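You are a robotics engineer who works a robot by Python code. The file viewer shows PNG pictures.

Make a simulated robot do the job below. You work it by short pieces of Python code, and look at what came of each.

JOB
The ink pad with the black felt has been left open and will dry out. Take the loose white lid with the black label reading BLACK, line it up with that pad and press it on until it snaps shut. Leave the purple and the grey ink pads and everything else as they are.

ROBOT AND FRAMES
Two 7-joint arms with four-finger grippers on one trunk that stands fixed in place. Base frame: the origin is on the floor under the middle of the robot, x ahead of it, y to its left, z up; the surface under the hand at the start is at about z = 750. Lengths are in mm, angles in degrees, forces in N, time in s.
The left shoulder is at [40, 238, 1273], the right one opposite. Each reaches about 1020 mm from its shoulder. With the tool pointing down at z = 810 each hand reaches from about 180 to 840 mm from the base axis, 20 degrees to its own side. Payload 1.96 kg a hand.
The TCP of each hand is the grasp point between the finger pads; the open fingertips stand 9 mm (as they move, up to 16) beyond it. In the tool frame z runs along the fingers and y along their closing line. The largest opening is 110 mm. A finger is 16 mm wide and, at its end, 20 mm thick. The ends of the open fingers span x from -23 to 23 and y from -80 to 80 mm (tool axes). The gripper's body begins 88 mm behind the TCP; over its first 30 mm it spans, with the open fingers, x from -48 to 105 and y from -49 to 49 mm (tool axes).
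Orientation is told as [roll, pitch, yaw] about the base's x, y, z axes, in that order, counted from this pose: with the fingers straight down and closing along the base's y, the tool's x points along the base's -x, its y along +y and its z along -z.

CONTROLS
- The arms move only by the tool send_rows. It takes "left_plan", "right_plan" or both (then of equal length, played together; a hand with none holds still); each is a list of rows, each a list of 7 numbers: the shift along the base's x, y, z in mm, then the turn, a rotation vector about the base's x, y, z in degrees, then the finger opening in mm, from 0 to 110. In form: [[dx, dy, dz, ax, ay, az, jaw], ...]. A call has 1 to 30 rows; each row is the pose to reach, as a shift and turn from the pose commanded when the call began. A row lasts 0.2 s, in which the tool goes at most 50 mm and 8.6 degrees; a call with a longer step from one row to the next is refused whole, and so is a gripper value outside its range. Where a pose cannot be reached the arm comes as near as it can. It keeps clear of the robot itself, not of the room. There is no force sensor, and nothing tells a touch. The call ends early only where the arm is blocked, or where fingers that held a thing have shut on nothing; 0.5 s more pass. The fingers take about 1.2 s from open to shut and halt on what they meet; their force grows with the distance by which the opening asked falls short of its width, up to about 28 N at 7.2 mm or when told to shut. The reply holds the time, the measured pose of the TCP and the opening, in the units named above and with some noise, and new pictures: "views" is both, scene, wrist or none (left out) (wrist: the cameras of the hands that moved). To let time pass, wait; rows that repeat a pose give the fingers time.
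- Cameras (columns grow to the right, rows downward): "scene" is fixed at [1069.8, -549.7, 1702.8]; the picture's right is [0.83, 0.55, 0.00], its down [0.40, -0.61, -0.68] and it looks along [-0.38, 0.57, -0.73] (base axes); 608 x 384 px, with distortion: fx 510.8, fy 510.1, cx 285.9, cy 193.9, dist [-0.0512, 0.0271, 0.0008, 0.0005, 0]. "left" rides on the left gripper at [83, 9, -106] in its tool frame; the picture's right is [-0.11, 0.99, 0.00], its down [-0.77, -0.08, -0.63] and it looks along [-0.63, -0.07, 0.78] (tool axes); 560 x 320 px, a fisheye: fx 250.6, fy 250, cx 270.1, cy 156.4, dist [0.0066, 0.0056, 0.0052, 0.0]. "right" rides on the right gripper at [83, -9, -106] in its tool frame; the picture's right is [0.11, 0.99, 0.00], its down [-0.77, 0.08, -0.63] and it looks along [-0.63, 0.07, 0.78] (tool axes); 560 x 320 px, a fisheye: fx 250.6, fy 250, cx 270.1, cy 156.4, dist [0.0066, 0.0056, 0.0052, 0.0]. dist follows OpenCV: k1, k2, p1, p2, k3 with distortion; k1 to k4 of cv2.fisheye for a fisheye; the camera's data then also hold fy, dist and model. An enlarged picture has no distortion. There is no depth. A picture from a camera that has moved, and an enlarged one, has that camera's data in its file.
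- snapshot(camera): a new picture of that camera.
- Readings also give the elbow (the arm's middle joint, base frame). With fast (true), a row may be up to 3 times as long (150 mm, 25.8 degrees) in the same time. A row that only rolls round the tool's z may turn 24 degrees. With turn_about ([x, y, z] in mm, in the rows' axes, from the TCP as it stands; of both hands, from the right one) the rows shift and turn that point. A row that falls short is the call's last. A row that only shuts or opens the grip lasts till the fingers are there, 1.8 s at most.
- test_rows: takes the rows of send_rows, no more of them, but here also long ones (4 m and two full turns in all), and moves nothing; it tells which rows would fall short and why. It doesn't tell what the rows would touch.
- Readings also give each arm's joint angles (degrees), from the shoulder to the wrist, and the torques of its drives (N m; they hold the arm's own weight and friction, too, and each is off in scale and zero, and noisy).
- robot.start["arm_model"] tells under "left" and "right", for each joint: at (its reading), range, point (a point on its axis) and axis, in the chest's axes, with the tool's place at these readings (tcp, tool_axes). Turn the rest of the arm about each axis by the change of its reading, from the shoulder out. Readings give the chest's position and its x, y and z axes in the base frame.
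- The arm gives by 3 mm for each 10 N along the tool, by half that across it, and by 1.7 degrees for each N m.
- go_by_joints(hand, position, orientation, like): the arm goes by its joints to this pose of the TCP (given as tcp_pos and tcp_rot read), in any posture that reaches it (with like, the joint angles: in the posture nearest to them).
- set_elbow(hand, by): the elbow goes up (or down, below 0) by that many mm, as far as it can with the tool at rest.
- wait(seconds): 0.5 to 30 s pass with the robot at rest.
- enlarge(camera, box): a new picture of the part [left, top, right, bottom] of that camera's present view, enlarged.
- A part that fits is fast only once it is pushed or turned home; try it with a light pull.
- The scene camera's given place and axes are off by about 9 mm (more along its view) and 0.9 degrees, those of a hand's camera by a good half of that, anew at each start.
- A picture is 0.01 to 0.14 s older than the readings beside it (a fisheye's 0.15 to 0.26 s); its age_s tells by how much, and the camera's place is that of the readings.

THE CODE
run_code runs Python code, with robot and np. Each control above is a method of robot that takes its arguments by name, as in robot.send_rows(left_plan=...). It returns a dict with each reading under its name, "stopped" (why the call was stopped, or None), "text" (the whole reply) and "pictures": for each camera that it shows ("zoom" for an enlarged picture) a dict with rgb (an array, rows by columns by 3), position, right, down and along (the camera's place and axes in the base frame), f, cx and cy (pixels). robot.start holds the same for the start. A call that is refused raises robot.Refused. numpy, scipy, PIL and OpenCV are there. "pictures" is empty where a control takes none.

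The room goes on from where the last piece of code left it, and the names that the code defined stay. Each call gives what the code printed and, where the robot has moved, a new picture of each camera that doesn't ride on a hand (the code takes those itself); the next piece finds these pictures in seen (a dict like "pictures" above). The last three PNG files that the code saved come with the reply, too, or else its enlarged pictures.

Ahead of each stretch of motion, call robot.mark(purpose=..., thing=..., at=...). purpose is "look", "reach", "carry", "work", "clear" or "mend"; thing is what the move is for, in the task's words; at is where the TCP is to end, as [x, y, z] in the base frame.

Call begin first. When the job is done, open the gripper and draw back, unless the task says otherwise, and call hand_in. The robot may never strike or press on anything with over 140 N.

Request:
begin()

```text
The code runs in /workdir/runs/start0.
t: 0.0
left_tcp_pos: [562.1, 357.1, 1039.5]
left_tcp_rot: [0.0, 0.0, 4.9]
left_finger_gap: 109.8
left_joint angles: [74.8, 55.6, -69.4, 105.3, 127.1, -124.2, 95.9]
left_joint torques: [24.47, 3.03, 12.15, 2.24, 0.28, -0.1, -0.04]
left_elbow: [310.3, 586.6, 1210.8]
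right_tcp_pos: [625.6, -181.2, 972.0]
right_tcp_rot: [0.0, 0.0, 4.9]
right_finger_gap: 109.8
right_joint angles: [83.5, 33.9, -91.0, 92.9, 116.7, -103.4, 86.7]
right_joint torques: [32.04, 2.46, 13.16, 2.16, 0.2, 0.21, 0.11]
right_elbow: [423.5, -457.5, 1230.3]
chest position: [0.6, 1.0, 1272.4]
chest axes: [[1.0, 0.0, 0.0], [0.0, 1.0, 0.0], [0.0, 0.0, 1.0]]
at 0 s; pictures: scene
```

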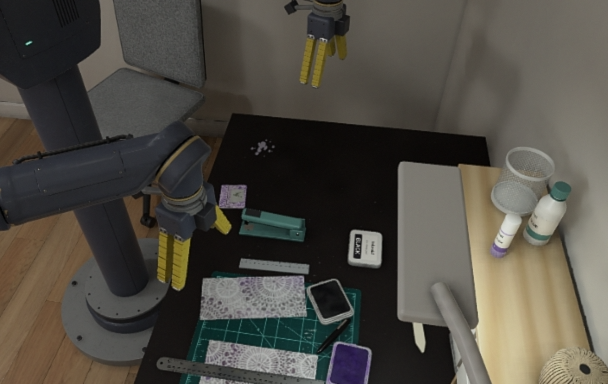

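```python
from PIL import Image
import cv2, json
print(robot.start.keys())
def save(p,name,s=1):
    im=Image.fromarray(p['rgb'])
    if s!=1: im=im.resize((im.width*s,im.height*s),Image.LANCZOS)
    im.save(name)
r=robot.snapshot(camera='scene'); S0=r['pictures']['scene']; print({k:v for k,v in S0.items() if k!='rgb'})
save(S0,'s0.png',2)
r=robot.snapshot(camera='right'); R0=r['pictures']['right']; print({k:v for k,v in R0.items() if k!='rgb'})
save(R0,'r0.png',2)
r=robot.snapshot(camera='left'); L0=r['pictures']['left']; print({k:v for k,v in L0.items() if k!='rgb'})
save(L0,'l0.png',2)
print(robot.start['arm_model'])
```

```text
dict_keys(['stopped', 'text', 't', 'left_tcp_pos', 'left_tcp_rot', 'left_finger_gap', 'left_joint angles', 'left_joint torques', 'left_elbow', 'right_tcp_pos', 'right_tcp_rot', 'right_finger_gap', 'right_joint angles', 'right_joint torques', 'right_elbow', 'chest position', 'chest axes', 'pictures', 'arm_model'])
{'position': array([1069.8, -549.7, 1702.8]), 'right': array([0.8329, 0.5534, 0.    ]), 'down': array([ 0.4034, -0.6071, -0.6846]), 'along': array([-0.3788,  0.5702, -0.7289]), 'f': 510.8, 'cx': 285.9, 'cy': 193.9, 'fy': 510.1, 'dist': array([-0.0512,  0.0271,  0.0008,  0.0005,  0.    ]), 'model': 'radial', 'age_s': 0.053}
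{'position': array([ 543.9, -196. , 1075.6]), 'right': array([-1.909e-01,  9.816e-01, -1.000e-04]), 'down': array([0.7625, 0.1484, 0.6297]), 'along': array([ 0.6181,  0.1202, -0.7768]), 'f': 250.6, 'cx': 270.1, 'cy': 156.4, 'fy': 250.0, 'dist': array([0.0066, 0.0056, 0.0052, 0.    ]), 'model': 'fisheye', 'age_s': 0.213}
{'position': array([ 478.5,  359.8, 1144.4]), 'right': array([ 2.110e-02,  9.998e-01, -8.000e-04]), 'down': array([ 0.7768, -0.0159,  0.6295]), 'along': array([ 0.6293, -0.0139, -0.777 ]), 'f': 250.6, 'cx': 270.1, 'cy': 156.4, 'fy': 250.0, 'dist': array([0.0066, 0.0056, 0.0052, 0.    ]), 'model': 'fisheye', 'age_s': 0.191}
{'left': {'at': [74.8, 55.61, -69.4, 105.32, 127.14, -124.18, 95.9], 'range': [[-66.0, 170.0], [-23.0, 147.0], [-147.0, 147.0], [2.0, 144.0], [-164.0, 164.0], [-164.0, 164.0], [-172.0, 172.0]], 'point': [[40.0, 161.1, 0.0], [40.0, 238.3, 0.0], [112.4, 347.9, -19.7], [308.9, 586.0, -61.0], [406.6, 527.7, -45.7], [561.7, 357.6, -5.7], [561.7, 357.6, -60.7]], 'axis': [[0.0, -1.0, 0.0], [0.2621, 0.0, 0.965], [-0.5451, -0.8252, 0.1481], [0.0348, -0.1987, -0.9794], [-0.6638, 0.728, -0.1713], [-0.8659, 0.0152, 0.5], [-0.0002, 0.0001, 1.0]], 'slides': [False, False, False, False, False, False, False], 'tcp': [561.7, 357.6, -233.5], 'tool_axes': [[-0.9964, -0.0853, -0.0002], [-0.0853, 0.9964, -0.0001], [0.0002, -0.0001, -1.0]]}, 'right': {'at': [83.52, 33.89, -91.02, 92.87, 116.72, -103.42, 86.74], 'range': [[-66.0, 170.0], [-23.0, 147.0], [-147.0, 147.0], [2.0, 144.0], [-164.0, 164.0], [-164.0, 164.0], [-172.0, 172.0]], 'point': [[40.0, -161.1, 0.0], [40.0, -238.3, 0.0], [149.5, -312.3, -12.4], [423.3, -457.6, -44.1], [507.5, -380.5, -55.7], [626.6, -180.4, -73.4], [626.6, -180.4, -128.4]], 'axis': [[0.0, -1.0, 0.0], [-0.1129, 0.0, -0.9936], [0.8248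, -0.5576, -0.0937], [0.1227, 0.0148, 0.9923], [0.51, 0.8568, -0.0758], [0.8659, 0.0241, -0.4997], [0.0005, 0.0001, -1.0]], 'slides': [False, False, False, False, False, False, False], 'tcp': [626.7, -180.3, -301.2], 'tool_axes': [[-0.9964, -0.0846, -0.0005], [-0.0846, 0.9964, 0.0], [0.0005, 0.0001, -1.0]]}}
at 0 s; pictures: s0.png, r0.png, l0.png
```

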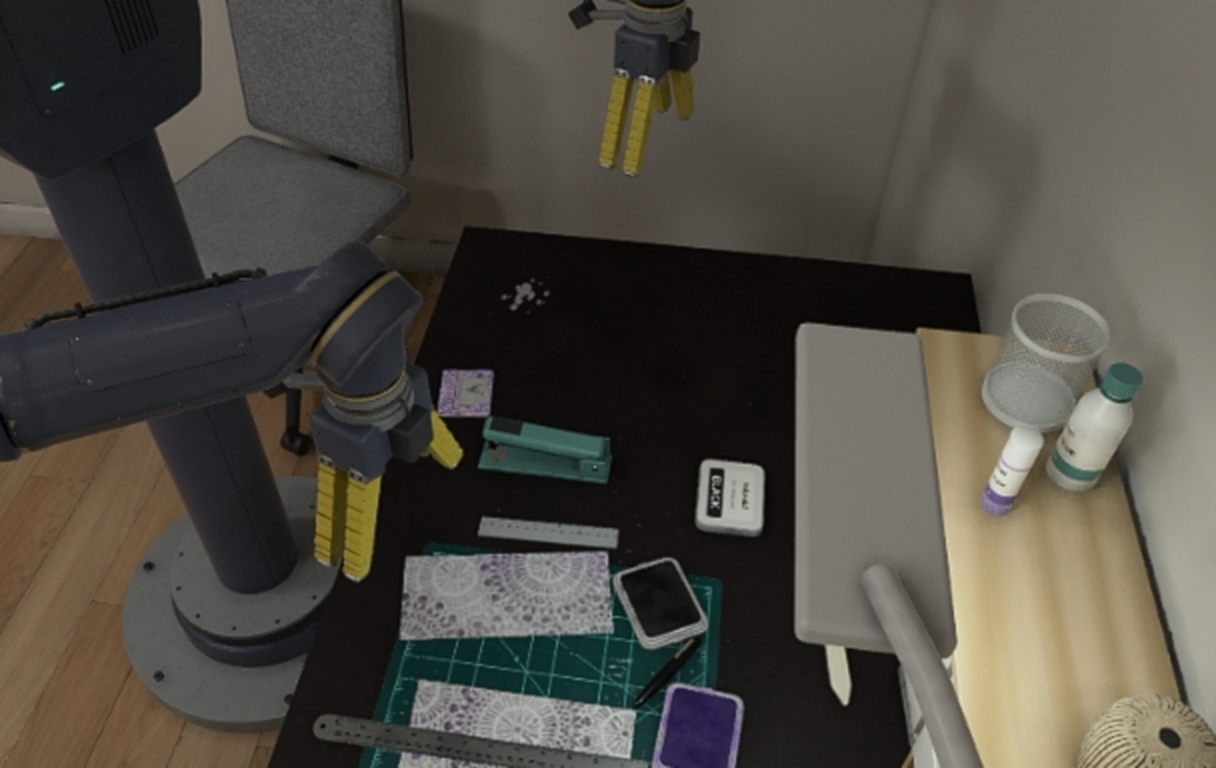

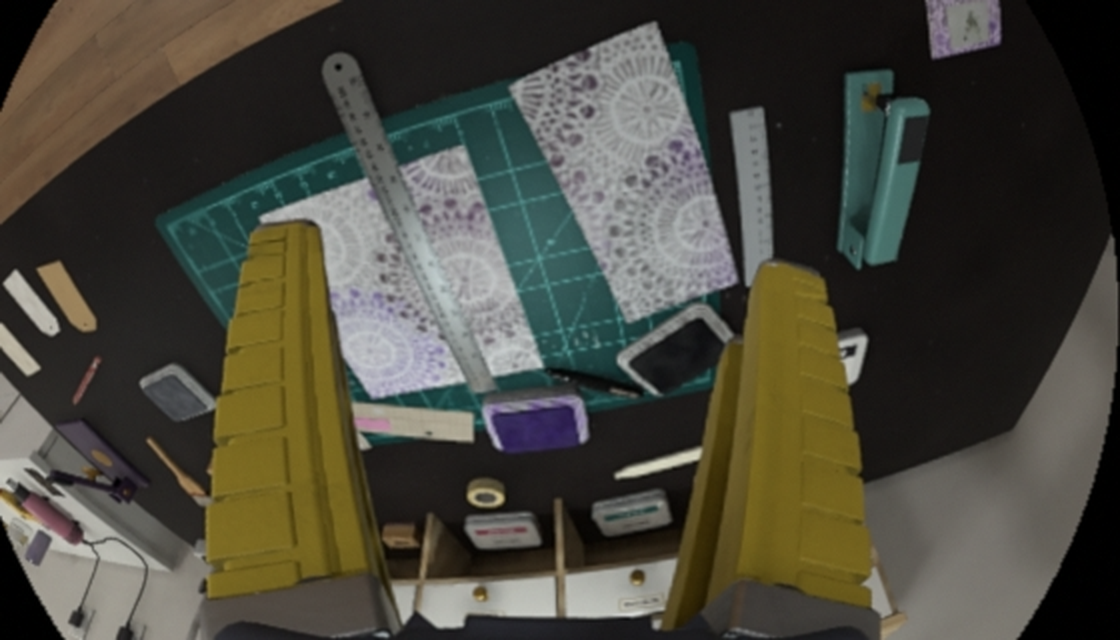

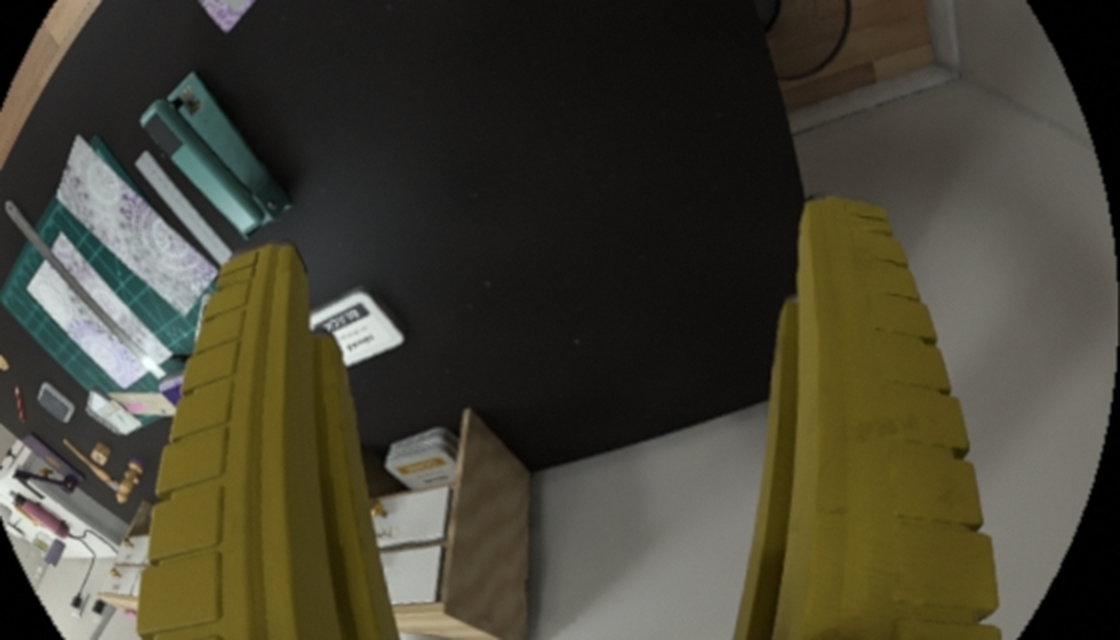

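```python
def zoom(cam,box,name):
    r=robot.enlarge(camera=cam,box=box); p=r['pictures']['zoom']; save(p,name); print(name,p['rgb'].shape,{k:v for k,v in p.items() if k!='rgb'}); return p
Zl=zoom('scene',[330,218,400,278],'zl.png')
Zp=zoom('scene',[295,270,365,332],'zp.png')
Za=zoom('scene',[280,140,520,384],'za.png')
```

```text
zl.png (384, 608, 3) {'position': array([1069.8, -549.7, 1702.8]), 'right': array([0.8329, 0.5534, 0.    ]), 'down': array([ 0.4034, -0.6071, -0.6846]), 'along': array([-0.3788,  0.5702, -0.7289]), 'f': 3253.0, 'cx': -200.8, 'cy': -153.7, 'age_s': 0.053}
zp.png (384, 608, 3) {'position': array([1069.8, -549.7, 1702.8]), 'right': array([0.8329, 0.5534, 0.    ]), 'down': array([ 0.4034, -0.6071, -0.6846]), 'along': array([-0.3788,  0.5702, -0.7289]), 'f': 3135.6, 'cx': 32.3, 'cy': -468.3, 'age_s': 0.053}
za.png (384, 608, 3) {'position': array([1069.8, -549.7, 1702.8]), 'right': array([0.8329, 0.5534, 0.    ]), 'down': array([ 0.4034, -0.6071, -0.6846]), 'along': array([-0.3788,  0.5702, -0.7289]), 'f': 792.7, 'cx': 124.5, 'cy': 84.6, 'age_s': 0.053}
at 0 s; pictures: zl.png, zp.png, za.png
```

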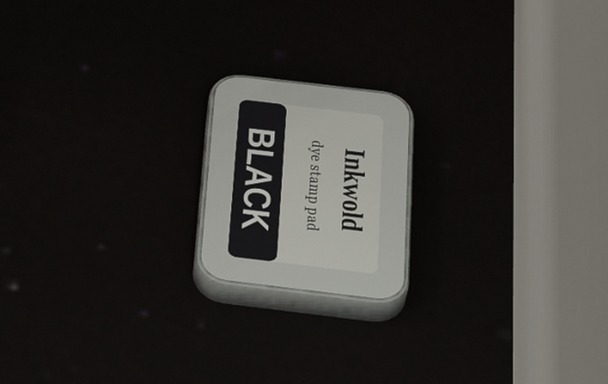

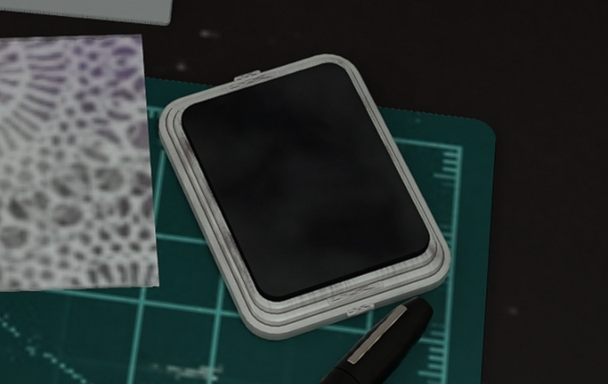

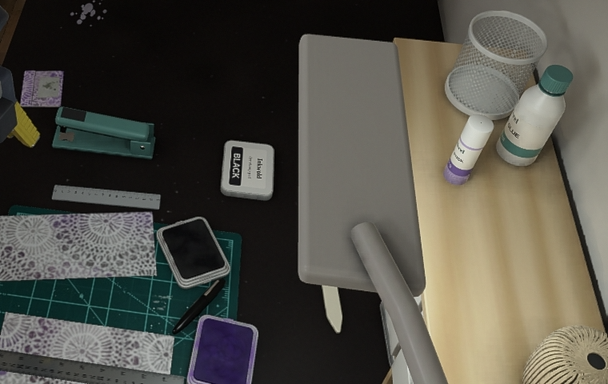

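```python
Zrp=zoom('right',[295,135,385,210],'zrp.png')
Zll=zoom('left',[140,130,215,195],'zll.png')
Zrl=zoom('right',[395,145,460,205],'zrl.png')
def ray(p,u,v):
    f=p['f']; fy=p.get('fy',f)
    K=np.array([[f,0,p['cx']],[0,fy,p['cy']],[0,0,1.]])
    pt=np.array([[[u,v]]],float)
    m=p.get('model')
    if m=='fisheye': x,y=cv2.fisheye.undistortPoints(pt,K,np.array(p['dist'],float))[0,0]
    elif m=='radial': x,y=cv2.undistortPoints(pt,K,np.array(p['dist'],float))[0,0]
    else: x,y=(u-p['cx'])/f,(v-p['cy'])/fy
    d=x*np.array(p['right'])+y*np.array(p['down'])+np.array(p['along'])
    return np.array(p['position'],float),d/np.linalg.norm(d)
def onz(p,u,v,z):
    o,d=ray(p,u,v); return o+d*(z-o[2])/d[2]
def proj(p,P):
    P=np.atleast_2d(np.array(P,float)); q=P-np.array(p['position'])
    c=np.stack([q@p['right'],q@p['down'],q@p['along']],1)
    f=p['f']; fy=p.get('fy',f)
    K=np.array([[f,0,p['cx']],[0,fy,p['cy']],[0,0,1.]]); m=p.get('model')
    if m=='fisheye': return cv2.fisheye.projectPoints(c[None],np.zeros(3),np.zeros(3),K,np.array(p['dist'],float))[0][0]
    if m=='radial': return cv2.projectPoints(c,np.zeros(3),np.zeros(3),K,np.array(p['dist'],float))[0][:,0]
    return np.stack([f*c[:,0]/c[:,2]+p['cx'],fy*c[:,1]/c[:,2]+p['cy']],1)
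def tri(*obs):
    A=np.zeros((3,3));b=np.zeros(3);rs=[ray(*o) for o in obs]
    for o,d in rs:
        M=np.eye(3)-np.outer(d,d);A+=M;b+=M@o
    X=np.linalg.solve(A,b)
    return X,[np.linalg.norm(np.cross(X-o,d)) for o,d in rs]
np.set_printoptions(precision=1,suppress=True)
for uv in [(212,72),(415,93),(409,302),(196,278)]: print('lid',onz(Zl,*uv,765))
for uv in [(152,105),(345,48),(460,274),(255,340)]: print('pad',onz(Zp,*uv,760))
for z in (900,1000,1100,1200,1300):
    print(z,[onz(S0,u,v,z) for u,v in [(399,162),(459,166),(477,326),(398,318)]])
```

```text
zrp.png (560, 560, 3) {'position': array([ 543.9, -196. , 1075.6]), 'right': array([-1.909e-01,  9.816e-01, -1.000e-04]), 'down': array([0.7625, 0.1484, 0.6297]), 'along': array([ 0.6181,  0.1202, -0.7768]), 'f': 1396.2, 'cx': -139.3, 'cy': 180.6, 'age_s': 0.213}
zll.png (560, 560, 3) {'position': array([ 478.5,  359.8, 1144.4]), 'right': array([ 2.110e-02,  9.998e-01, -8.000e-04]), 'down': array([ 0.7768, -0.0159,  0.6295]), 'along': array([ 0.6293, -0.0139, -0.777 ]), 'f': 1593.1, 'cx': 916.0, 'cy': 236.3, 'age_s': 0.191}
zrl.png (560, 560, 3) {'position': array([ 543.9, -196. , 1075.6]), 'right': array([-1.909e-01,  9.816e-01, -1.000e-04]), 'down': array([0.7625, 0.1484, 0.6297]), 'along': array([ 0.6181,  0.1202, -0.7768]), 'f': 1370.3, 'cx': -744.5, 'cy': 151.3, 'age_s': 0.213}
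lid [773.7 173.  765. ]
lid [841.  205.7 765. ]
lid [880.9 119.9 765. ]
lid [813.9  87.7 765. ]
pad [768.2 -19.5 760. ]
pad [812.9  38.9 760. ]
pad [890.2 -18.5 760. ]
pad [845.2 -78.  760. ]
900 [array([813.2, 306. , 900. ]), array([933.6, 370.4, 900. ]), array([1105.9,   -0.9,  900. ]), array([983.2, -62.5, 900. ])]
1000 [array([ 845.2,  199.4, 1000. ]), array([ 950.6,  255.8, 1000. ]), array([1101.4,  -69.2, 1000. ]), array([ 994. , -123.2, 1000. ])]
1100 [array([ 877.1,   92.8, 1100. ]), array([ 967.5,  141.2, 1100. ]), array([1096.9, -137.6, 1100. ]), array([1004.8, -183.9, 1100. ])]
1200 [array([ 909.1,  -13.8, 1200. ]), array([ 984.5,   26.6, 1200. ]), array([1092.4, -206. , 1200. ]), array([1015.6, -244.6, 1200. ])]
1300 [array([ 941.1, -120.4, 1300. ]), array([1001.5,  -88. , 1300. ]), array([1087.9, -274.3, 1300. ]), array([1026.4, -305.3, 1300. ])]
at 0 s; pictures: zrp.png, zll.png, zrl.png
```

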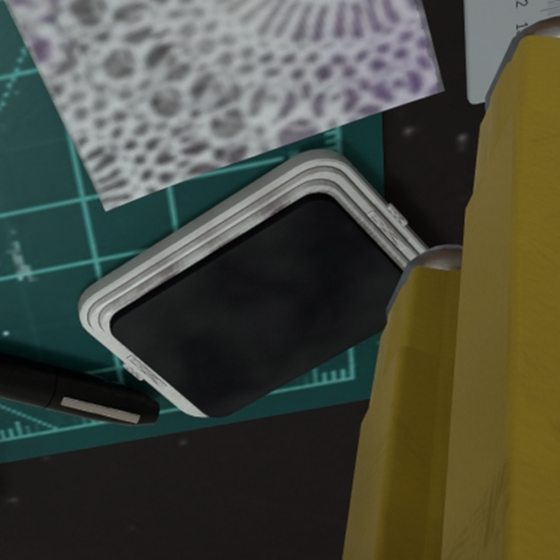

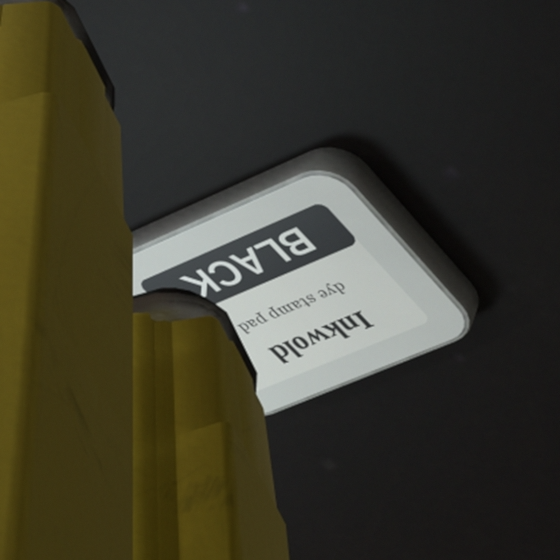

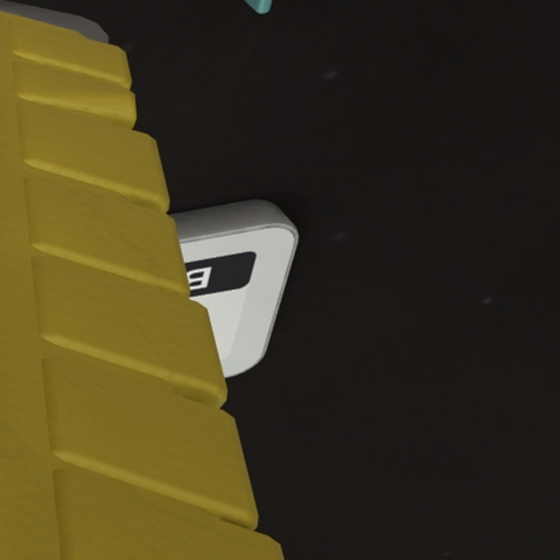

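```python
print('paper c1',tri((Zp,159,287),(Zrp,107,210)))
print('paper c2',tri((Zp,142,35),(Zrp,443,91)))
print('grid corner',tri((Zp,461,147),(Zrp,353,378)))
print('tab far',tri((Zp,247,75),(Zrp,398,213)))
print('tab near',tri((Zp,360,309),(Zrp,133,371)))
print('clip',tri((Zp,403,307),(Zrp,139,418)))
print('label c',tri((Zl,240,99),(Zll,323,202)), tri((Zl,240,99),(Zrl,257,251)),tri((Zll,323,202),(Zrl,257,251)))
print('label c2',tri((Zl,286,104),(Zll,358,241)), tri((Zl,286,104),(Zrl,248,286)),tri((Zll,358,241),(Zrl,248,286)))
Zh=zoom('scene',[140,170,250,300],'zh.png')
Zh2=zoom('scene',[275,0,365,95],'zh2.png')
Zm=zoom('scene',[380,140,608,384],'zm.png')
```

```text
paper c1 (array([803.8, -69.1, 744.2]), [np.float64(1.6993256586510657), np.float64(1.6993256586511205)])
paper c2 (array([743.3,  15. , 742.3]), [np.float64(0.9717515125034474), np.float64(0.9717515125034537)])
grid corner (array([862.7,  38.5, 741.9]), [np.float64(1.5895907619025438), np.float64(1.5895907619025018)])
tab far (array([785.6,  18.5, 747.4]), [np.float64(1.1350072846612924), np.float64(1.1350072846613477)])
tab near (array([866.3, -41.2, 749.5]), [np.float64(1.6664400047422754), np.float64(1.666440004742261)])
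clip (array([879.6, -36.5, 757.7]), [np.float64(2.090280457814668), np.float64(2.090280457814675)])
label c (array([781.9, 171.7, 754. ]), [np.float64(4.977728332126714), np.float64(4.9777283321266195)]) (array([782.8, 181.9, 748.2]), [np.float64(1.38993815526762), np.float64(1.389938155267659)]) (array([774.6, 171.3, 758.6]), [np.float64(0.7030712935055524), np.float64(0.7030712935055803)])
label c2 (array([797.5, 178.9, 754.2]), [np.float64(4.905349951691884), np.float64(4.905349951691735)]) (array([798.1, 189.9, 747.6]), [np.float64(1.4427420270956353), np.float64(1.4427420270957787)]) (array([789.4, 178.5, 758.8]), [np.float64(0.23433974854498743), np.float64(0.23433974854495776)])
zh.png (384, 608, 3) {'position': array([1069.8, -549.7, 1702.8]), 'right': array([0.8, 0.6, 0. ]), 'down': array([ 0.4, -0.6, -0.7]), 'along': array([-0.4,  0.6, -0.7]), 'f': 1499.2, 'cx': 572.1, 'cy': 70.5, 'age_s': 0.053}
zh2.png (384, 608, 3) {'position': array([1069.8, -549.7, 1702.8]), 'right': array([0.8, 0.6, 0. ]), 'down': array([ 0.4, -0.6, -0.7]), 'along': array([-0.4,  0.6, -0.7]), 'f': 2029.4, 'cx': 167.4, 'cy': 778.2, 'age_s': 0.053}
zm.png (384, 608, 3) {'position': array([1069.8, -549.7, 1702.8]), 'right': array([0.8, 0.6, 0. ]), 'down': array([ 0.4, -0.6, -0.7]), 'along': array([-0.4,  0.6, -0.7]), 'f': 788.6, 'cx': 98.9, 'cy': 84.8, 'age_s': 0.053}
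at 0 s; pictures: zh.png, zh2.png, zm.png
```

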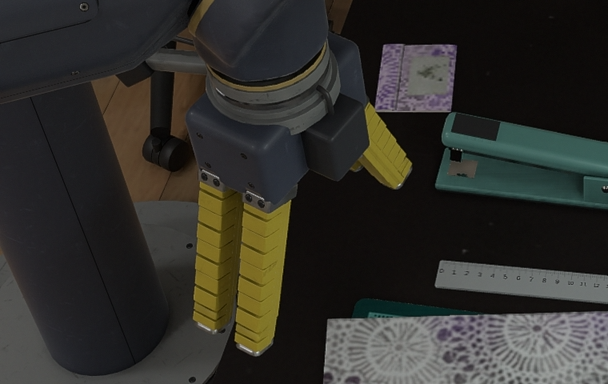

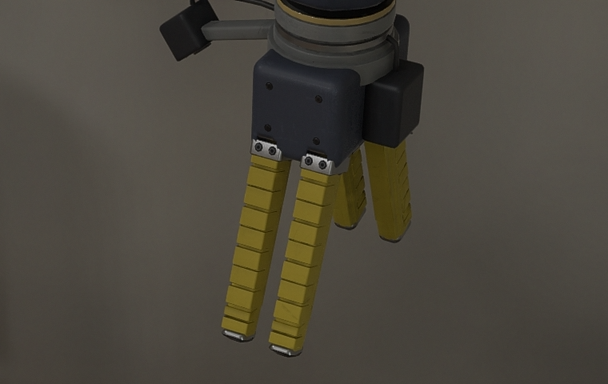

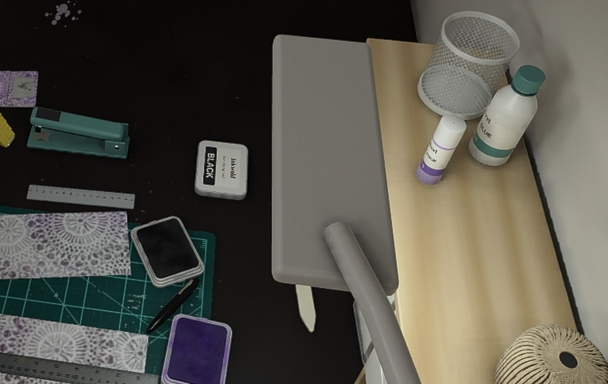

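```python
np.set_printoptions(precision=2,suppress=True)
def ez(cam,box):
    return robot.enlarge(camera=cam,box=[int(b) for b in box])['pictures']['zoom']
def tiles(cam,x0,y0,x1,y1,w,h):
    T=[]
    for y in np.linspace(y0,y1-h,int(np.ceil((y1-y0)/h*1.1))):
        for x in np.linspace(x0,x1-w,int(np.ceil((x1-x0)/w*1.1))):
            try: T.append(ez(cam,[x,y,x+w,y+h]))
            except Exception as e: print(e)
    return T
def ortho(T,z,xr,yr,res=0.5):
    xs=np.arange(xr[1],xr[0],-res); ys=np.arange(yr[1],yr[0],-res)
    X,Y=np.meshgrid(xs,ys,indexing='ij'); P=np.stack([X,Y,np.full_like(X,z)],-1).reshape(-1,3)
    acc=np.zeros(X.shape+(3,));W=np.zeros(X.shape)
    for p in T:
        uv=proj(p,P).reshape(X.shape+(2,)).astype(np.float32)
        h,w=p['rgb'].shape[:2]
        wt=np.clip(np.minimum(np.minimum(uv[...,0],w-1-uv[...,0]),np.minimum(uv[...,1],h-1-uv[...,1])),0,30)
        acc+=cv2.remap(p['rgb'],uv[...,0],uv[...,1],cv2.INTER_LINEAR)*wt[...,None];W+=wt
    return (acc/np.maximum(W,1e-6)[...,None]).astype(np.uint8)
TS=tiles('scene',150,130,430,384,120,76)
TR=tiles('right',130,0,510,250,100,100)
TL=tiles('left',10,0,280,250,90,90)
print(len(TS),len(TR),len(TL))
XR=(480,980);YR=(-300,300)
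for T,n in((TS,'os'),(TR,'or'),(TL,'ol')):
    Image.fromarray(ortho(T,747,XR,YR)).save(n+'.png')
```

```text
12 15 16
at 0 s; pictures: os.png, or.png, ol.png
```

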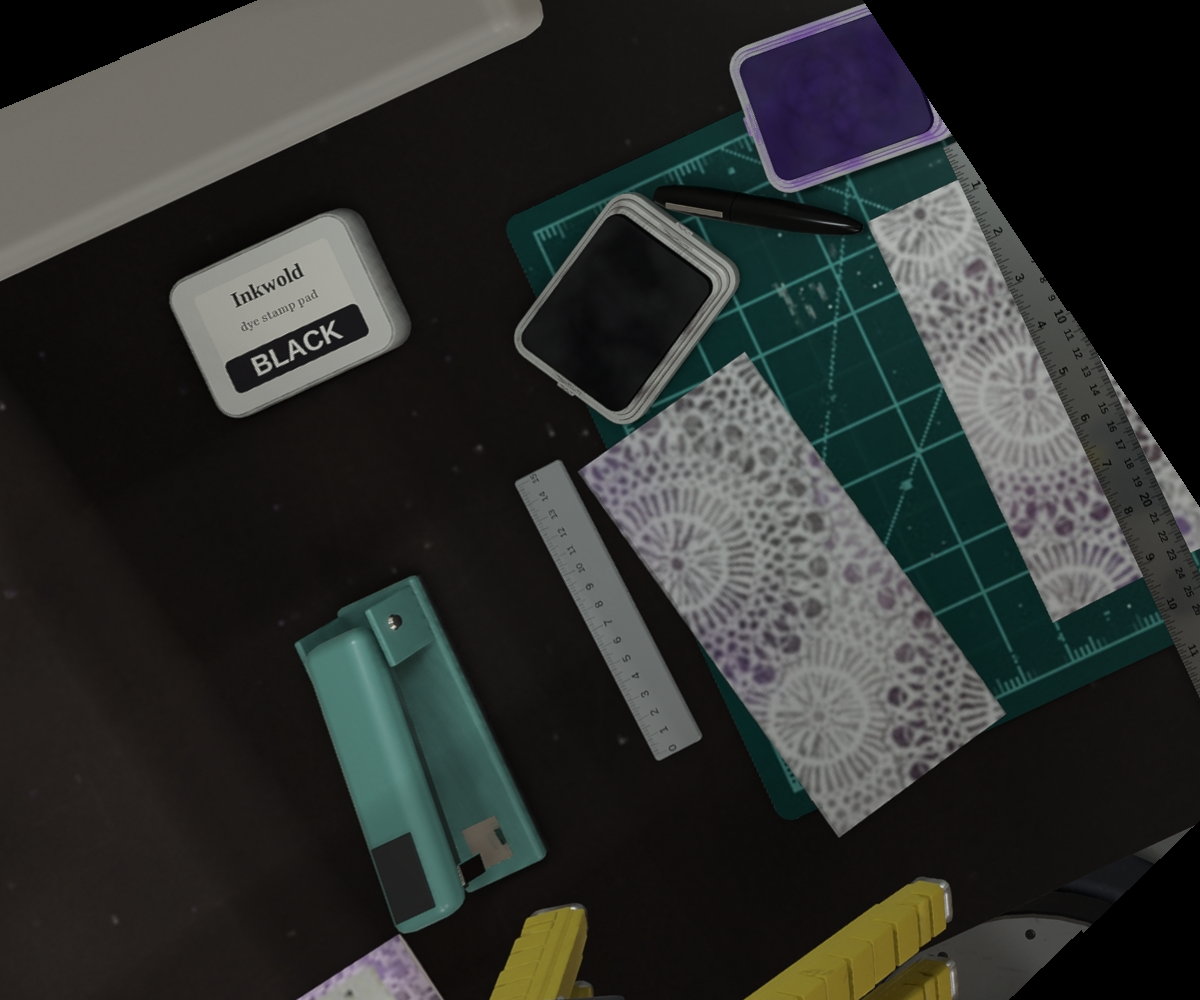

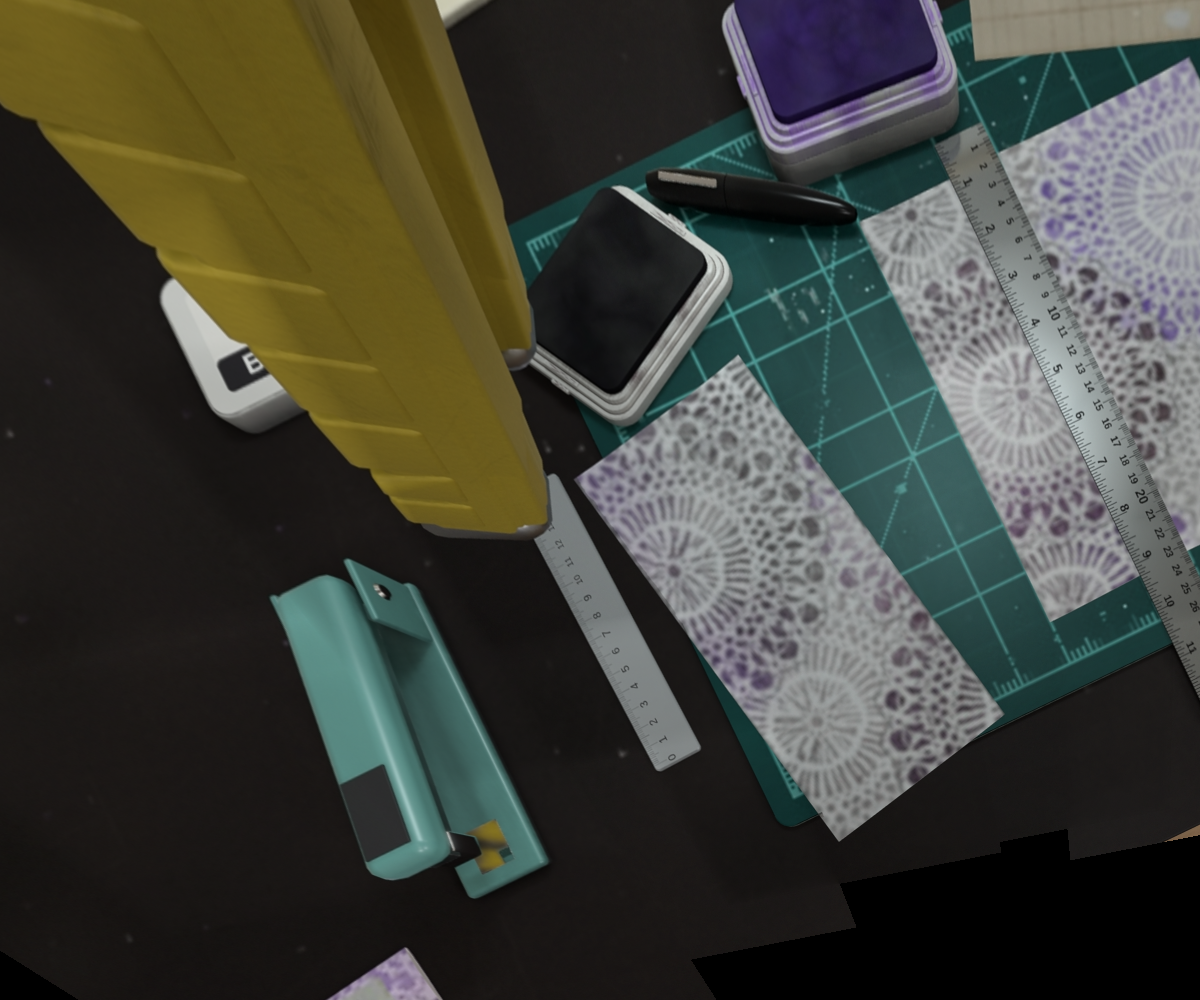

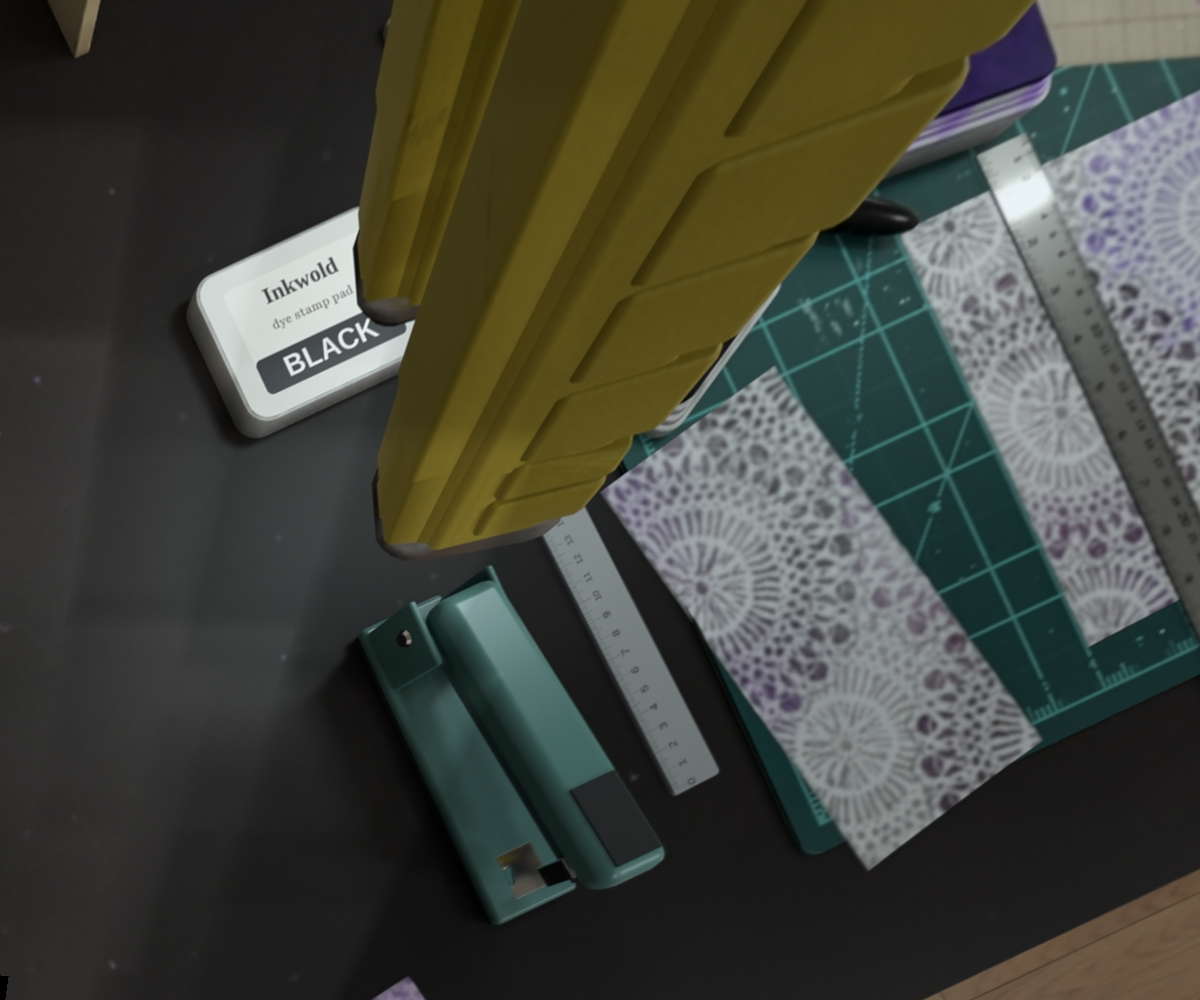

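```python
from scipy.spatial.transform import Rotation as Rot
from scipy.optimize import least_squares
OS=ortho(TS,747,XR,YR);OR=ortho(TR,747,XR,YR);OL=ortho(TL,747,XR,YR)
def g(im): 
    a=cv2.cvtColor(im,cv2.COLOR_RGB2GRAY).astype(np.float32); return cv2.GaussianBlur(a,(0,0),1.0)
def match(A,B,u,v,du,dv,h=22,s=22):
    t=A[v-h:v+h+1,u-h:u+h+1]; 
    y0,x0=v+dv-h-s,u+du-h-s
    if y0<0 or x0<0: return None
    w=B[y0:v+dv+h+s+1,x0:u+du+h+s+1]
    if w.shape!=(2*(h+s)+1,)*2 or t.shape!=(2*h+1,)*2: return None
    c=cv2.matchTemplate(w,t,cv2.TM_CCOEFF_NORMED); j,i=np.unravel_index(c.argmax(),c.shape)
    if min(i,j)==0 or max(i,j)==2*s: return None
    sx=(c[j,i-1]-c[j,i+1])/(2*(c[j,i-1]-2*c[j,i]+c[j,i+1])); sy=(c[j-1,i]-c[j+1,i])/(2*(c[j-1,i]-2*c[j,i]+c[j+1,i]))
    return u+du+i-s+sx,v+dv+j-s+sy,c.max()
gS,gR,gL=g(OS),g(OR),g(OL)
def o2w(u,v): return np.array([XR[1]-0.5*v,YR[1]-0.5*u,747.])
pts={'paper':[(678,564),(818,716),(735,430),(810,520),(905,700),(760,660),(880,600),(900,760),(1029,394),(919,216),(1050,520),(650,480)],
     'mat':[(918,453),(800,298),(907,484),(990,595),(550,238),(725,150),(1010,680),(860,345)],
     'table':[(623,740),(479,448),(115,919),(419,411),(276,507),(281,641),(551,431)],
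     'lid':[(265,365),(265,288)]}
F=[]
for k,L in pts.items():
    for u,v in L:
        h=10 if k=='table' else 22
        a=match(gS,gR,u,v,-2,8,h); b=match(gS,gL,u,v,18,25,h,30)
        ob={'S':o2w(u,v)}
        if a and a[2]>0.75: ob['R']=o2w(*a[:2])
        if b and b[2]>0.75: ob['L']=o2w(*b[:2])
        print(k,u,v,None if a is None else np.array(a)-[u,v,0],None if b is None else np.array(b)-[u,v,0])
        if len(ob)>1: F.append((k,ob))
```

```text
paper 678 564 [-3.1   7.05  0.99] [24.32 24.01  0.98]
paper 818 716 [-1.82  5.29  0.98] [27.56 29.42  0.96]
paper 735 430 [-5.36  6.03  0.98] [25.25 19.77  0.96]
paper 810 520 [-4.37  4.96  0.99] [27.32 22.86  0.97]
paper 905 700 [-2.46  3.78  0.99] [29.41 28.56  0.98]
paper 760 660 [-2.29  6.14  0.99] [26.09 27.47  0.99]
paper 880 600 [-3.52  3.4   0.98] [30.27 24.92  0.96]
paper 900 760 [-1.7   3.93  1.  ] [29.57 30.61  0.99]
paper 1029 394 [-6.59  0.49  0.9 ] [32.26 18.16  0.97]
paper 919 216 [-8.67  1.09  1.  ] [29.53 11.9   0.99]
paper 1050 520 [-4.89  0.38  0.99] [33.07 22.08  0.99]
paper 650 480 [-4.18  7.87  0.99] [22.88 21.72  0.98]
mat 918 453 [-5.62  3.49  0.96] [28.37 21.12  0.97]
mat 800 298 [-7.54  5.04  0.98] [25.28 15.85  0.98]
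mat 907 484 [-5.37  3.76  0.96] [28.21 21.81  0.98]
mat 990 595 [-4.22  2.44  0.96] [30.01 25.24  0.98]
mat 550 238 [-6.9   9.83  0.74] None
mat 725 150 [-8.28  5.32  0.77] [38.12 10.17  0.44]
mat 1010 680 [-2.4   1.91  0.94] [35.77 25.84  0.89]
mat 860 345 [-7.05  4.09  0.98] [26.87 17.32  0.97]
table 623 740 [ 0.11 13.26  0.98] [11.89 36.35  0.95]
table 479 448 [-5.9  23.7   0.56] [34.11 43.86  0.48]
table 115 919 [13.87 18.44  0.99] [-2.73 44.57  0.97]
table 419 411 [-0.01 19.6   0.75] [-7.13 32.47  0.36]
table 276 507 [ 2.96 21.15  0.98] [ 2.65 30.17  0.96]
table 281 641 None [-5.96 28.65  0.62]
table 551 431 [-1.72 15.56  0.56] [18.68 16.72  0.43]
lid 265 365 [-8.49 -1.86  0.78] [33.02 -0.69  0.96]
lid 265 288 None [32.99 -4.49  0.92]
at 0 s; pictures: none, as the robot has not moved
```

```python
CAM={'S':S0,'R':R0,'L':L0}
def ba0():
    names=['S','R','L']; kinds=['paper','mat','table','lid']
    x0=np.concatenate([np.zeros(18),[750,750,742,760],np.concatenate([f[1]['S'][:2] for f in F])])
    def res(x):
        r=[]
        for i,n in enumerate(names):
            sp,sa=(6,0.55) if n=='S' else (3,0.3)
            r+=list(x[6*i:6*i+3]/sp)+list(x[6*i+3:6*i+6]/sa)
        for j,(k,ob) in enumerate(F):
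            X=np.array([*x[22+2*j:24+2*j],x[18+kinds.index(k)]])
            for n,P in ob.items():
                i=names.index(n); o=CAM[n]['position']; d=P-o; d/=np.linalg.norm(d)
                d=Rot.from_rotvec(np.radians(x[6*i+3:6*i+6])).apply(d)
                r+=list(np.cross(X-o-x[6*i:6*i+3],d)/0.15)
        return np.array(r)
    s=least_squares(res,x0,loss='soft_l1',f_scale=2); C=np.linalg.inv(s.jac.T@s.jac)
    print(s.x[:18].reshape(3,6),s.x[18:22],np.sqrt(np.diag(C))[18:24],np.abs(s.fun[18:]).max(),np.std(s.fun[18:]))
    return s.x
xb=ba0()
def corr(p,c):
    q=dict(p); R=Rot.from_rotvec(np.radians(c[3:6])); q['position']=p['position']+c[:3]
    for k in('right','down','along'): q[k]=R.apply(p[k])
    return q
Zlc=corr(Zl,xb[:6]);Zpc=corr(Zp,xb[:6])
A=np.array([onz(Zlc,*uv,xb[21]) for uv in [(212,72),(415,93),(409,302),(196,278)]]);print(A,A.mean(0))
A=np.array([onz(Zpc,*uv,xb[19]+6) for uv in [(152,105),(345,48),(460,274),(255,340)]]);print(A,A.mean(0))
```

```text
[[-0.17  5.48  1.35  0.1   0.35  0.63]
 [-5.77 -1.9   7.05  0.41  0.36 -0.19]
 [ 5.88  0.56 -8.52 -0.28  0.02  0.37]] [753.59 753.26 750.15 761.87] [4.62 4.62 4.64 4.6  3.04 2.2 ] 6.8318359486193 0.6383127561418976
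[[757.39 182.51 761.87]
 [824.88 215.91 761.87]
 [866.15 129.63 761.87]
 [798.97  96.69 761.87]] [811.85 156.18 761.87]
[[754.8  -13.08 759.26]
 [799.18  45.97 759.26]
 [877.63 -11.2  759.26]
 [833.05 -71.3  759.26]] [816.17 -12.4  759.26]
at 0 s; pictures: none, as the robot has not moved
```

```python
RD=np.array([[-1,0,0],[0,1,0],[0,0,-1.]])
def Rtool(rpy): return Rot.from_euler('xyz',rpy,degrees=True).as_matrix()@RD
def rpy_of(R): return Rot.from_matrix(R@RD.T).as_euler('xyz',degrees=True)
def Rg(az,tilt,flip=False,roll=0):
    # fingers lean toward azimuth az
    R=Rot.from_euler('z',az,degrees=True)*Rot.from_euler('x',roll,degrees=True)*Rot.from_euler('y',-tilt,degrees=True)
    if flip: R=R*Rot.from_euler('z',180,degrees=True)
    return R.as_matrix()@RD
st=robot.snapshot(camera='left')
P0=np.array(st['left_tcp_pos']);Rc0=Rtool(st['left_tcp_rot'])
def row(P,R,jaw,Pc,Rc): return [*(np.array(P)-Pc),*Rot.from_matrix(R@Rc.T).as_rotvec(degrees=True),jaw]
SH=np.array([40.6,239.3,1272.4])
for name,c,az,z in(('lid',(812,156),-64,750),('pad',(816,-12),-36.5,759)):
  for tilt in (20,24,28,32):
    t=np.radians(tilt);h=np.array([np.cos(np.radians(az)),np.sin(np.radians(az)),0])
    P=np.array([*c,z+1+23*np.sin(t)+13*np.cos(t)])+h*(15*np.cos(t)-8*np.sin(t))
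    for flip in(False,True):
        R=Rg(az,tilt,flip)
        r=robot.test_rows(left_plan=[[float(v) for v in row(P,R,95,P0,Rc0)]])
        print(name,tilt,flip,P,round(np.linalg.norm(P-227.8*R[:,2]-SH),1),r['text'][:330].replace('\n',' | '))
```

```text
Traceback (most recent call last):
  File "code8", line 11, in <module>
    P0=np.array(st['left_tcp_pos']);Rc0=Rtool(st['left_tcp_rot'])
                ~~^^^^^^^^^^^^^^^^
KeyError: 'left_tcp_pos'
at 0 s; pictures: none, as the robot has not moved
```

```python
print(st.keys(),st['text'])
st=robot.start
P0=np.array(st['left_tcp_pos']);Rc0=Rtool(st['left_tcp_rot'])
def row(P,R,jaw,Pc,Rc): return [float(v) for v in [*(np.array(P)-Pc),*Rot.from_matrix(R@Rc.T).as_rotvec(degrees=True),jaw]]
SH=np.array([40.6,239.3,1272.4])
for name,c,az,z in(('lid',(812,156),-64,750),('pad',(816,-12),-36.5,759)):
  for tilt in (20,24,28,32):
    t=np.radians(tilt);h=np.array([np.cos(np.radians(az)),np.sin(np.radians(az)),0])
    P=np.array([*c,z+1+23*np.sin(t)+13*np.cos(t)])+h*(15*np.cos(t)-8*np.sin(t))
    for flip in(False,True):
        R=Rg(az,tilt,flip)
        r=robot.test_rows(left_plan=[row(P,R,95,P0,Rc0)])
        print(name,tilt,flip,P,round(np.linalg.norm(P-227.8*R[:,2]-SH),1),r['text'][:400].replace('\n',' | '))
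print(r.keys())
```

```text
dict_keys(['stopped', 'text', 'taken', 'pictures']) taken
lid 20 False [816.98 145.79 771.08] 796.2 left hand would fall short: row 1 (row 1: the arm is stretched; short by 9.0 mm and 1.0 degrees; no clear posture reaches the last pose from here; it does with the tool turned by [12.0, -25.0, 10.0] degrees about the base axes)
lid 20 True [816.98 145.79 771.08] 796.2 left hand would fall short: row 1 (row 1: the arm is stretched; short by 11.0 mm and 3.0 degrees; no clear posture reaches the last pose from here; it does with the tool turned by [12.0, -25.0, 10.0] degrees about the base axes)
lid 24 False [816.58 146.61 772.23] 791.3 left hand would fall short: row 1 (row 1: the arm is stretched; short by 4.0 mm and 1.0 degrees; no clear posture reaches the last pose from here; it does with the tool turned by [12.0, -25.0, 12.0] degrees about the base axes)
lid 24 True [816.58 146.61 772.23] 791.3 left hand would fall short: row 1 (row 1: the arm is stretched; short by 3.0 mm and 1.0 degrees; no clear posture reaches the last pose from here; it does with the tool turned by [12.0, -25.0, 12.0] degrees about the base axes)
lid 28 False [816.16 147.47 773.28] 787.3 every row is in reach
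lid 28 True [816.16 147.47 773.28] 787.3 every row is in reach
lid 32 False [815.72 148.38 774.21] 784.2 every row is in reach
lid 32 True [815.72 148.38 774.21] 784.2 every row is in reach
pad 20 False [825.13 -18.76 780.08] 802.1 left hand would fall short: row 1 (row 1: the arm is stretched; short by 17.0 mm and 1.0 degrees; no clear posture reaches the last pose from here)
pad 20 True [825.13 -18.76 780.08] 802.1 left hand would fall short: row 1 (row 1: joint 7 at its end (1 is at the shoulder); short by 19.0 mm and 5.0 degrees; no clear posture reaches the last pose from here)
pad 24 False [824.4  -18.22 781.23] 790.1 every row is in reach
pad 24 True [824.4  -18.22 781.23] 790.1 every row is in reach
pad 28 False [823.63 -17.64 782.28] 779.0 every row is in reach
pad 28 True [823.63 -17.64 782.28] 779.0 every row is in reach
pad 32 False [822.82 -17.04 783.21] 768.9 every row is in reach
pad 32 True [822.82 -17.04 783.21] 768.9 every row is in reach
dict_keys(['stopped', 'text', 'every row is in reach', 'pictures'])
at 0 s; pictures: scene
```

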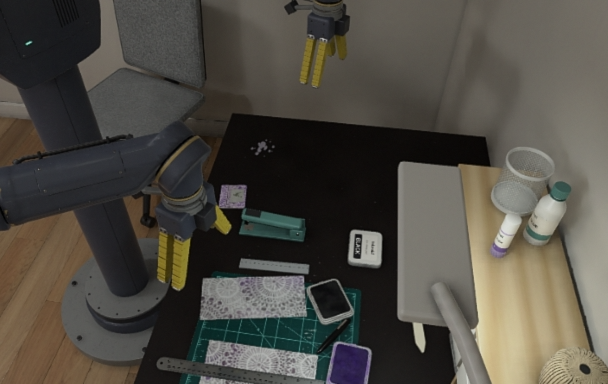

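```python
from scipy.spatial.transform import Slerp
cmd={'P':P0.copy(),'R':Rc0.copy(),'jaw':110.}
LOG=[]
def plan(P,R,jaw,n,via=None):
    Pc,Rc,jc=cmd['P'],cmd['R'],cmd['jaw']; sl=Slerp([0,1],Rot.from_matrix([Rc,R])); rows=[]
    C=[Pc]+[np.array(v,float) for v in (via or [])]+[np.array(P,float)]
    for i in range(1,n+1):
        t=i/n; s=t*t*(3-2*t); Q=list(C)
        while len(Q)>1: Q=[a*(1-s)+b*s for a,b in zip(Q[:-1],Q[1:])]
        rows.append(row(Q[0],sl(s).as_matrix(),jc+(jaw-jc)*s,Pc,Rc))
    return rows
def send(rows):
    r=robot.send_rows(left_plan=rows); L=rows[-1]
    cmd['P']=cmd['P']+np.array(L[:3]); cmd['R']=Rot.from_rotvec(L[3:6],degrees=True).as_matrix()@cmd['R']; cmd['jaw']=L[6]
    LOG.append((dict(cmd),r))
    print('stopped',r['stopped'],'t',r['t'],'\ncmd',cmd['P'],rpy_of(cmd['R']),'\ngot',r['left_tcp_pos'],r['left_tcp_rot'],'gap',r['left_finger_gap'],'\nq',r['left_joint angles'],'\ntau',r['left_joint torques'])
    return r
# stapler height at its hinge end
def w2obs(n,u,v):
    i='SRL'.index(n); p=corr(CAM[n],xb[6*i:6*i+6]); return (p,*proj(CAM[n],o2w(u,v))[0])
print('stapler',tri(w2obs('S',365,610),w2obs('R',347,560),w2obs('L',492,567)),tri(w2obs('S',412,833),w2obs('R',384,764),w2obs('L',616,770)))
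Rpick=Rg(-64,30)
Ppick=np.array([816,148,774.])
Ppre=Ppick-Rpick[:,2]*70
rows=plan(Ppre,Rpick,95,15,via=[Ppre-Rpick[:,2]*130])
print(Ppre,robot.test_rows(left_plan=rows)['text'])
d=np.diff(np.vstack([np.zeros(7),rows]),axis=0);print(np.linalg.norm(d[:,:3],axis=1).max(),np.linalg.norm(d[:,3:6],axis=1).max())
if robot.test_rows(left_plan=rows)['text'].startswith('every'):
    robot.mark(purpose='reach',thing='white lid labelled BLACK',at=[float(v) for v in Ppre])
    r=send(rows)
    L1=robot.snapshot(camera='left')['pictures']['left'];save(L1,'l1.png',2)
```

```text
stapler (array([677.24,  93.03, 789.57]), [np.float64(1.0291535447055), np.float64(0.31914636179648564), np.float64(0.8185479807856088)]) (array([582.14,  56.79, 810.49]), [np.float64(0.2788959553387001), np.float64(0.3109718866194149), np.float64(0.1264450507887377)])
[800.66 179.46 834.62] every row is in reach
38.783569861328616 7.429129387865888
stopped None t 3.5 
cmd [800.66 179.46 834.62] [  0. -30. -64.] 
got [800.7, 179.1, 833.3] [0.2, -30.2, -63.9] gap 94.1 
q [56.8, 17.3, -43.0, 45.6, 91.3, -83.3, -29.3] 
tau [33.62, 2.25, 6.61, 8.3, 0.7, 0.51, 0.04]
at 4 s; pictures: scene, l1.png
```

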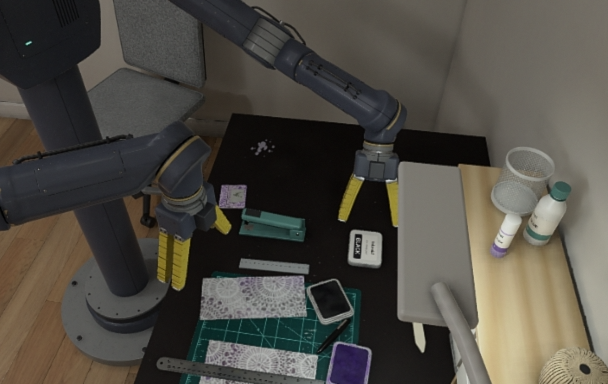

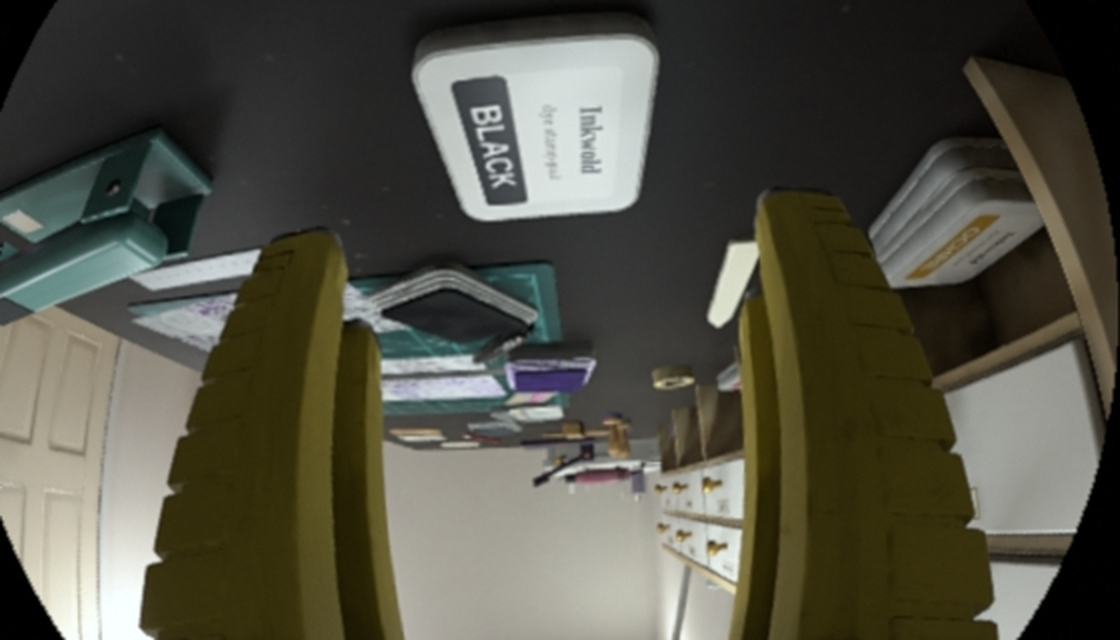

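```python
r1=r
def zoom(cam,box,name=None,s=1):
    p=ez(cam,box)
    if name: save(p,name,s)
    return p
Z1l=zoom('left',[195,0,345,120],'a.png',2)
Z1p=zoom('left',[170,110,290,200],'b.png',2)
Z1s=zoom('scene',[325,170,415,275],'c.png',2)
for p in(Z1l,Z1p,Z1s):print({k:v for k,v in p.items() if k!='rgb'})
TL1=tiles('left',60,0,450,220,110,110)
```

```text
{'position': array([752.7, 294.5, 883.1]), 'right': array([0.93, 0.36, 0.05]), 'down': array([ 0.08, -0.35,  0.93]), 'along': array([ 0.35, -0.87, -0.36]), 'f': 786.4, 'cx': 280.2, 'cy': 630.2, 'age_s': 0.202}
{'position': array([752.7, 294.5, 883.1]), 'right': array([0.93, 0.36, 0.05]), 'down': array([ 0.08, -0.35,  0.93]), 'along': array([ 0.35, -0.87, -0.36]), 'f': 1103.9, 'cx': 471.1, 'cy': 286.5, 'age_s': 0.202}
{'position': array([1069.8, -549.7, 1702.8]), 'right': array([0.83, 0.55, 0.  ]), 'down': array([ 0.4 , -0.61, -0.68]), 'along': array([-0.38,  0.57, -0.73]), 'f': 1859.2, 'cx': -3.1, 'cy': 87.3, 'age_s': 0.064}
at 4 s; pictures: a.png, b.png, c.png
```

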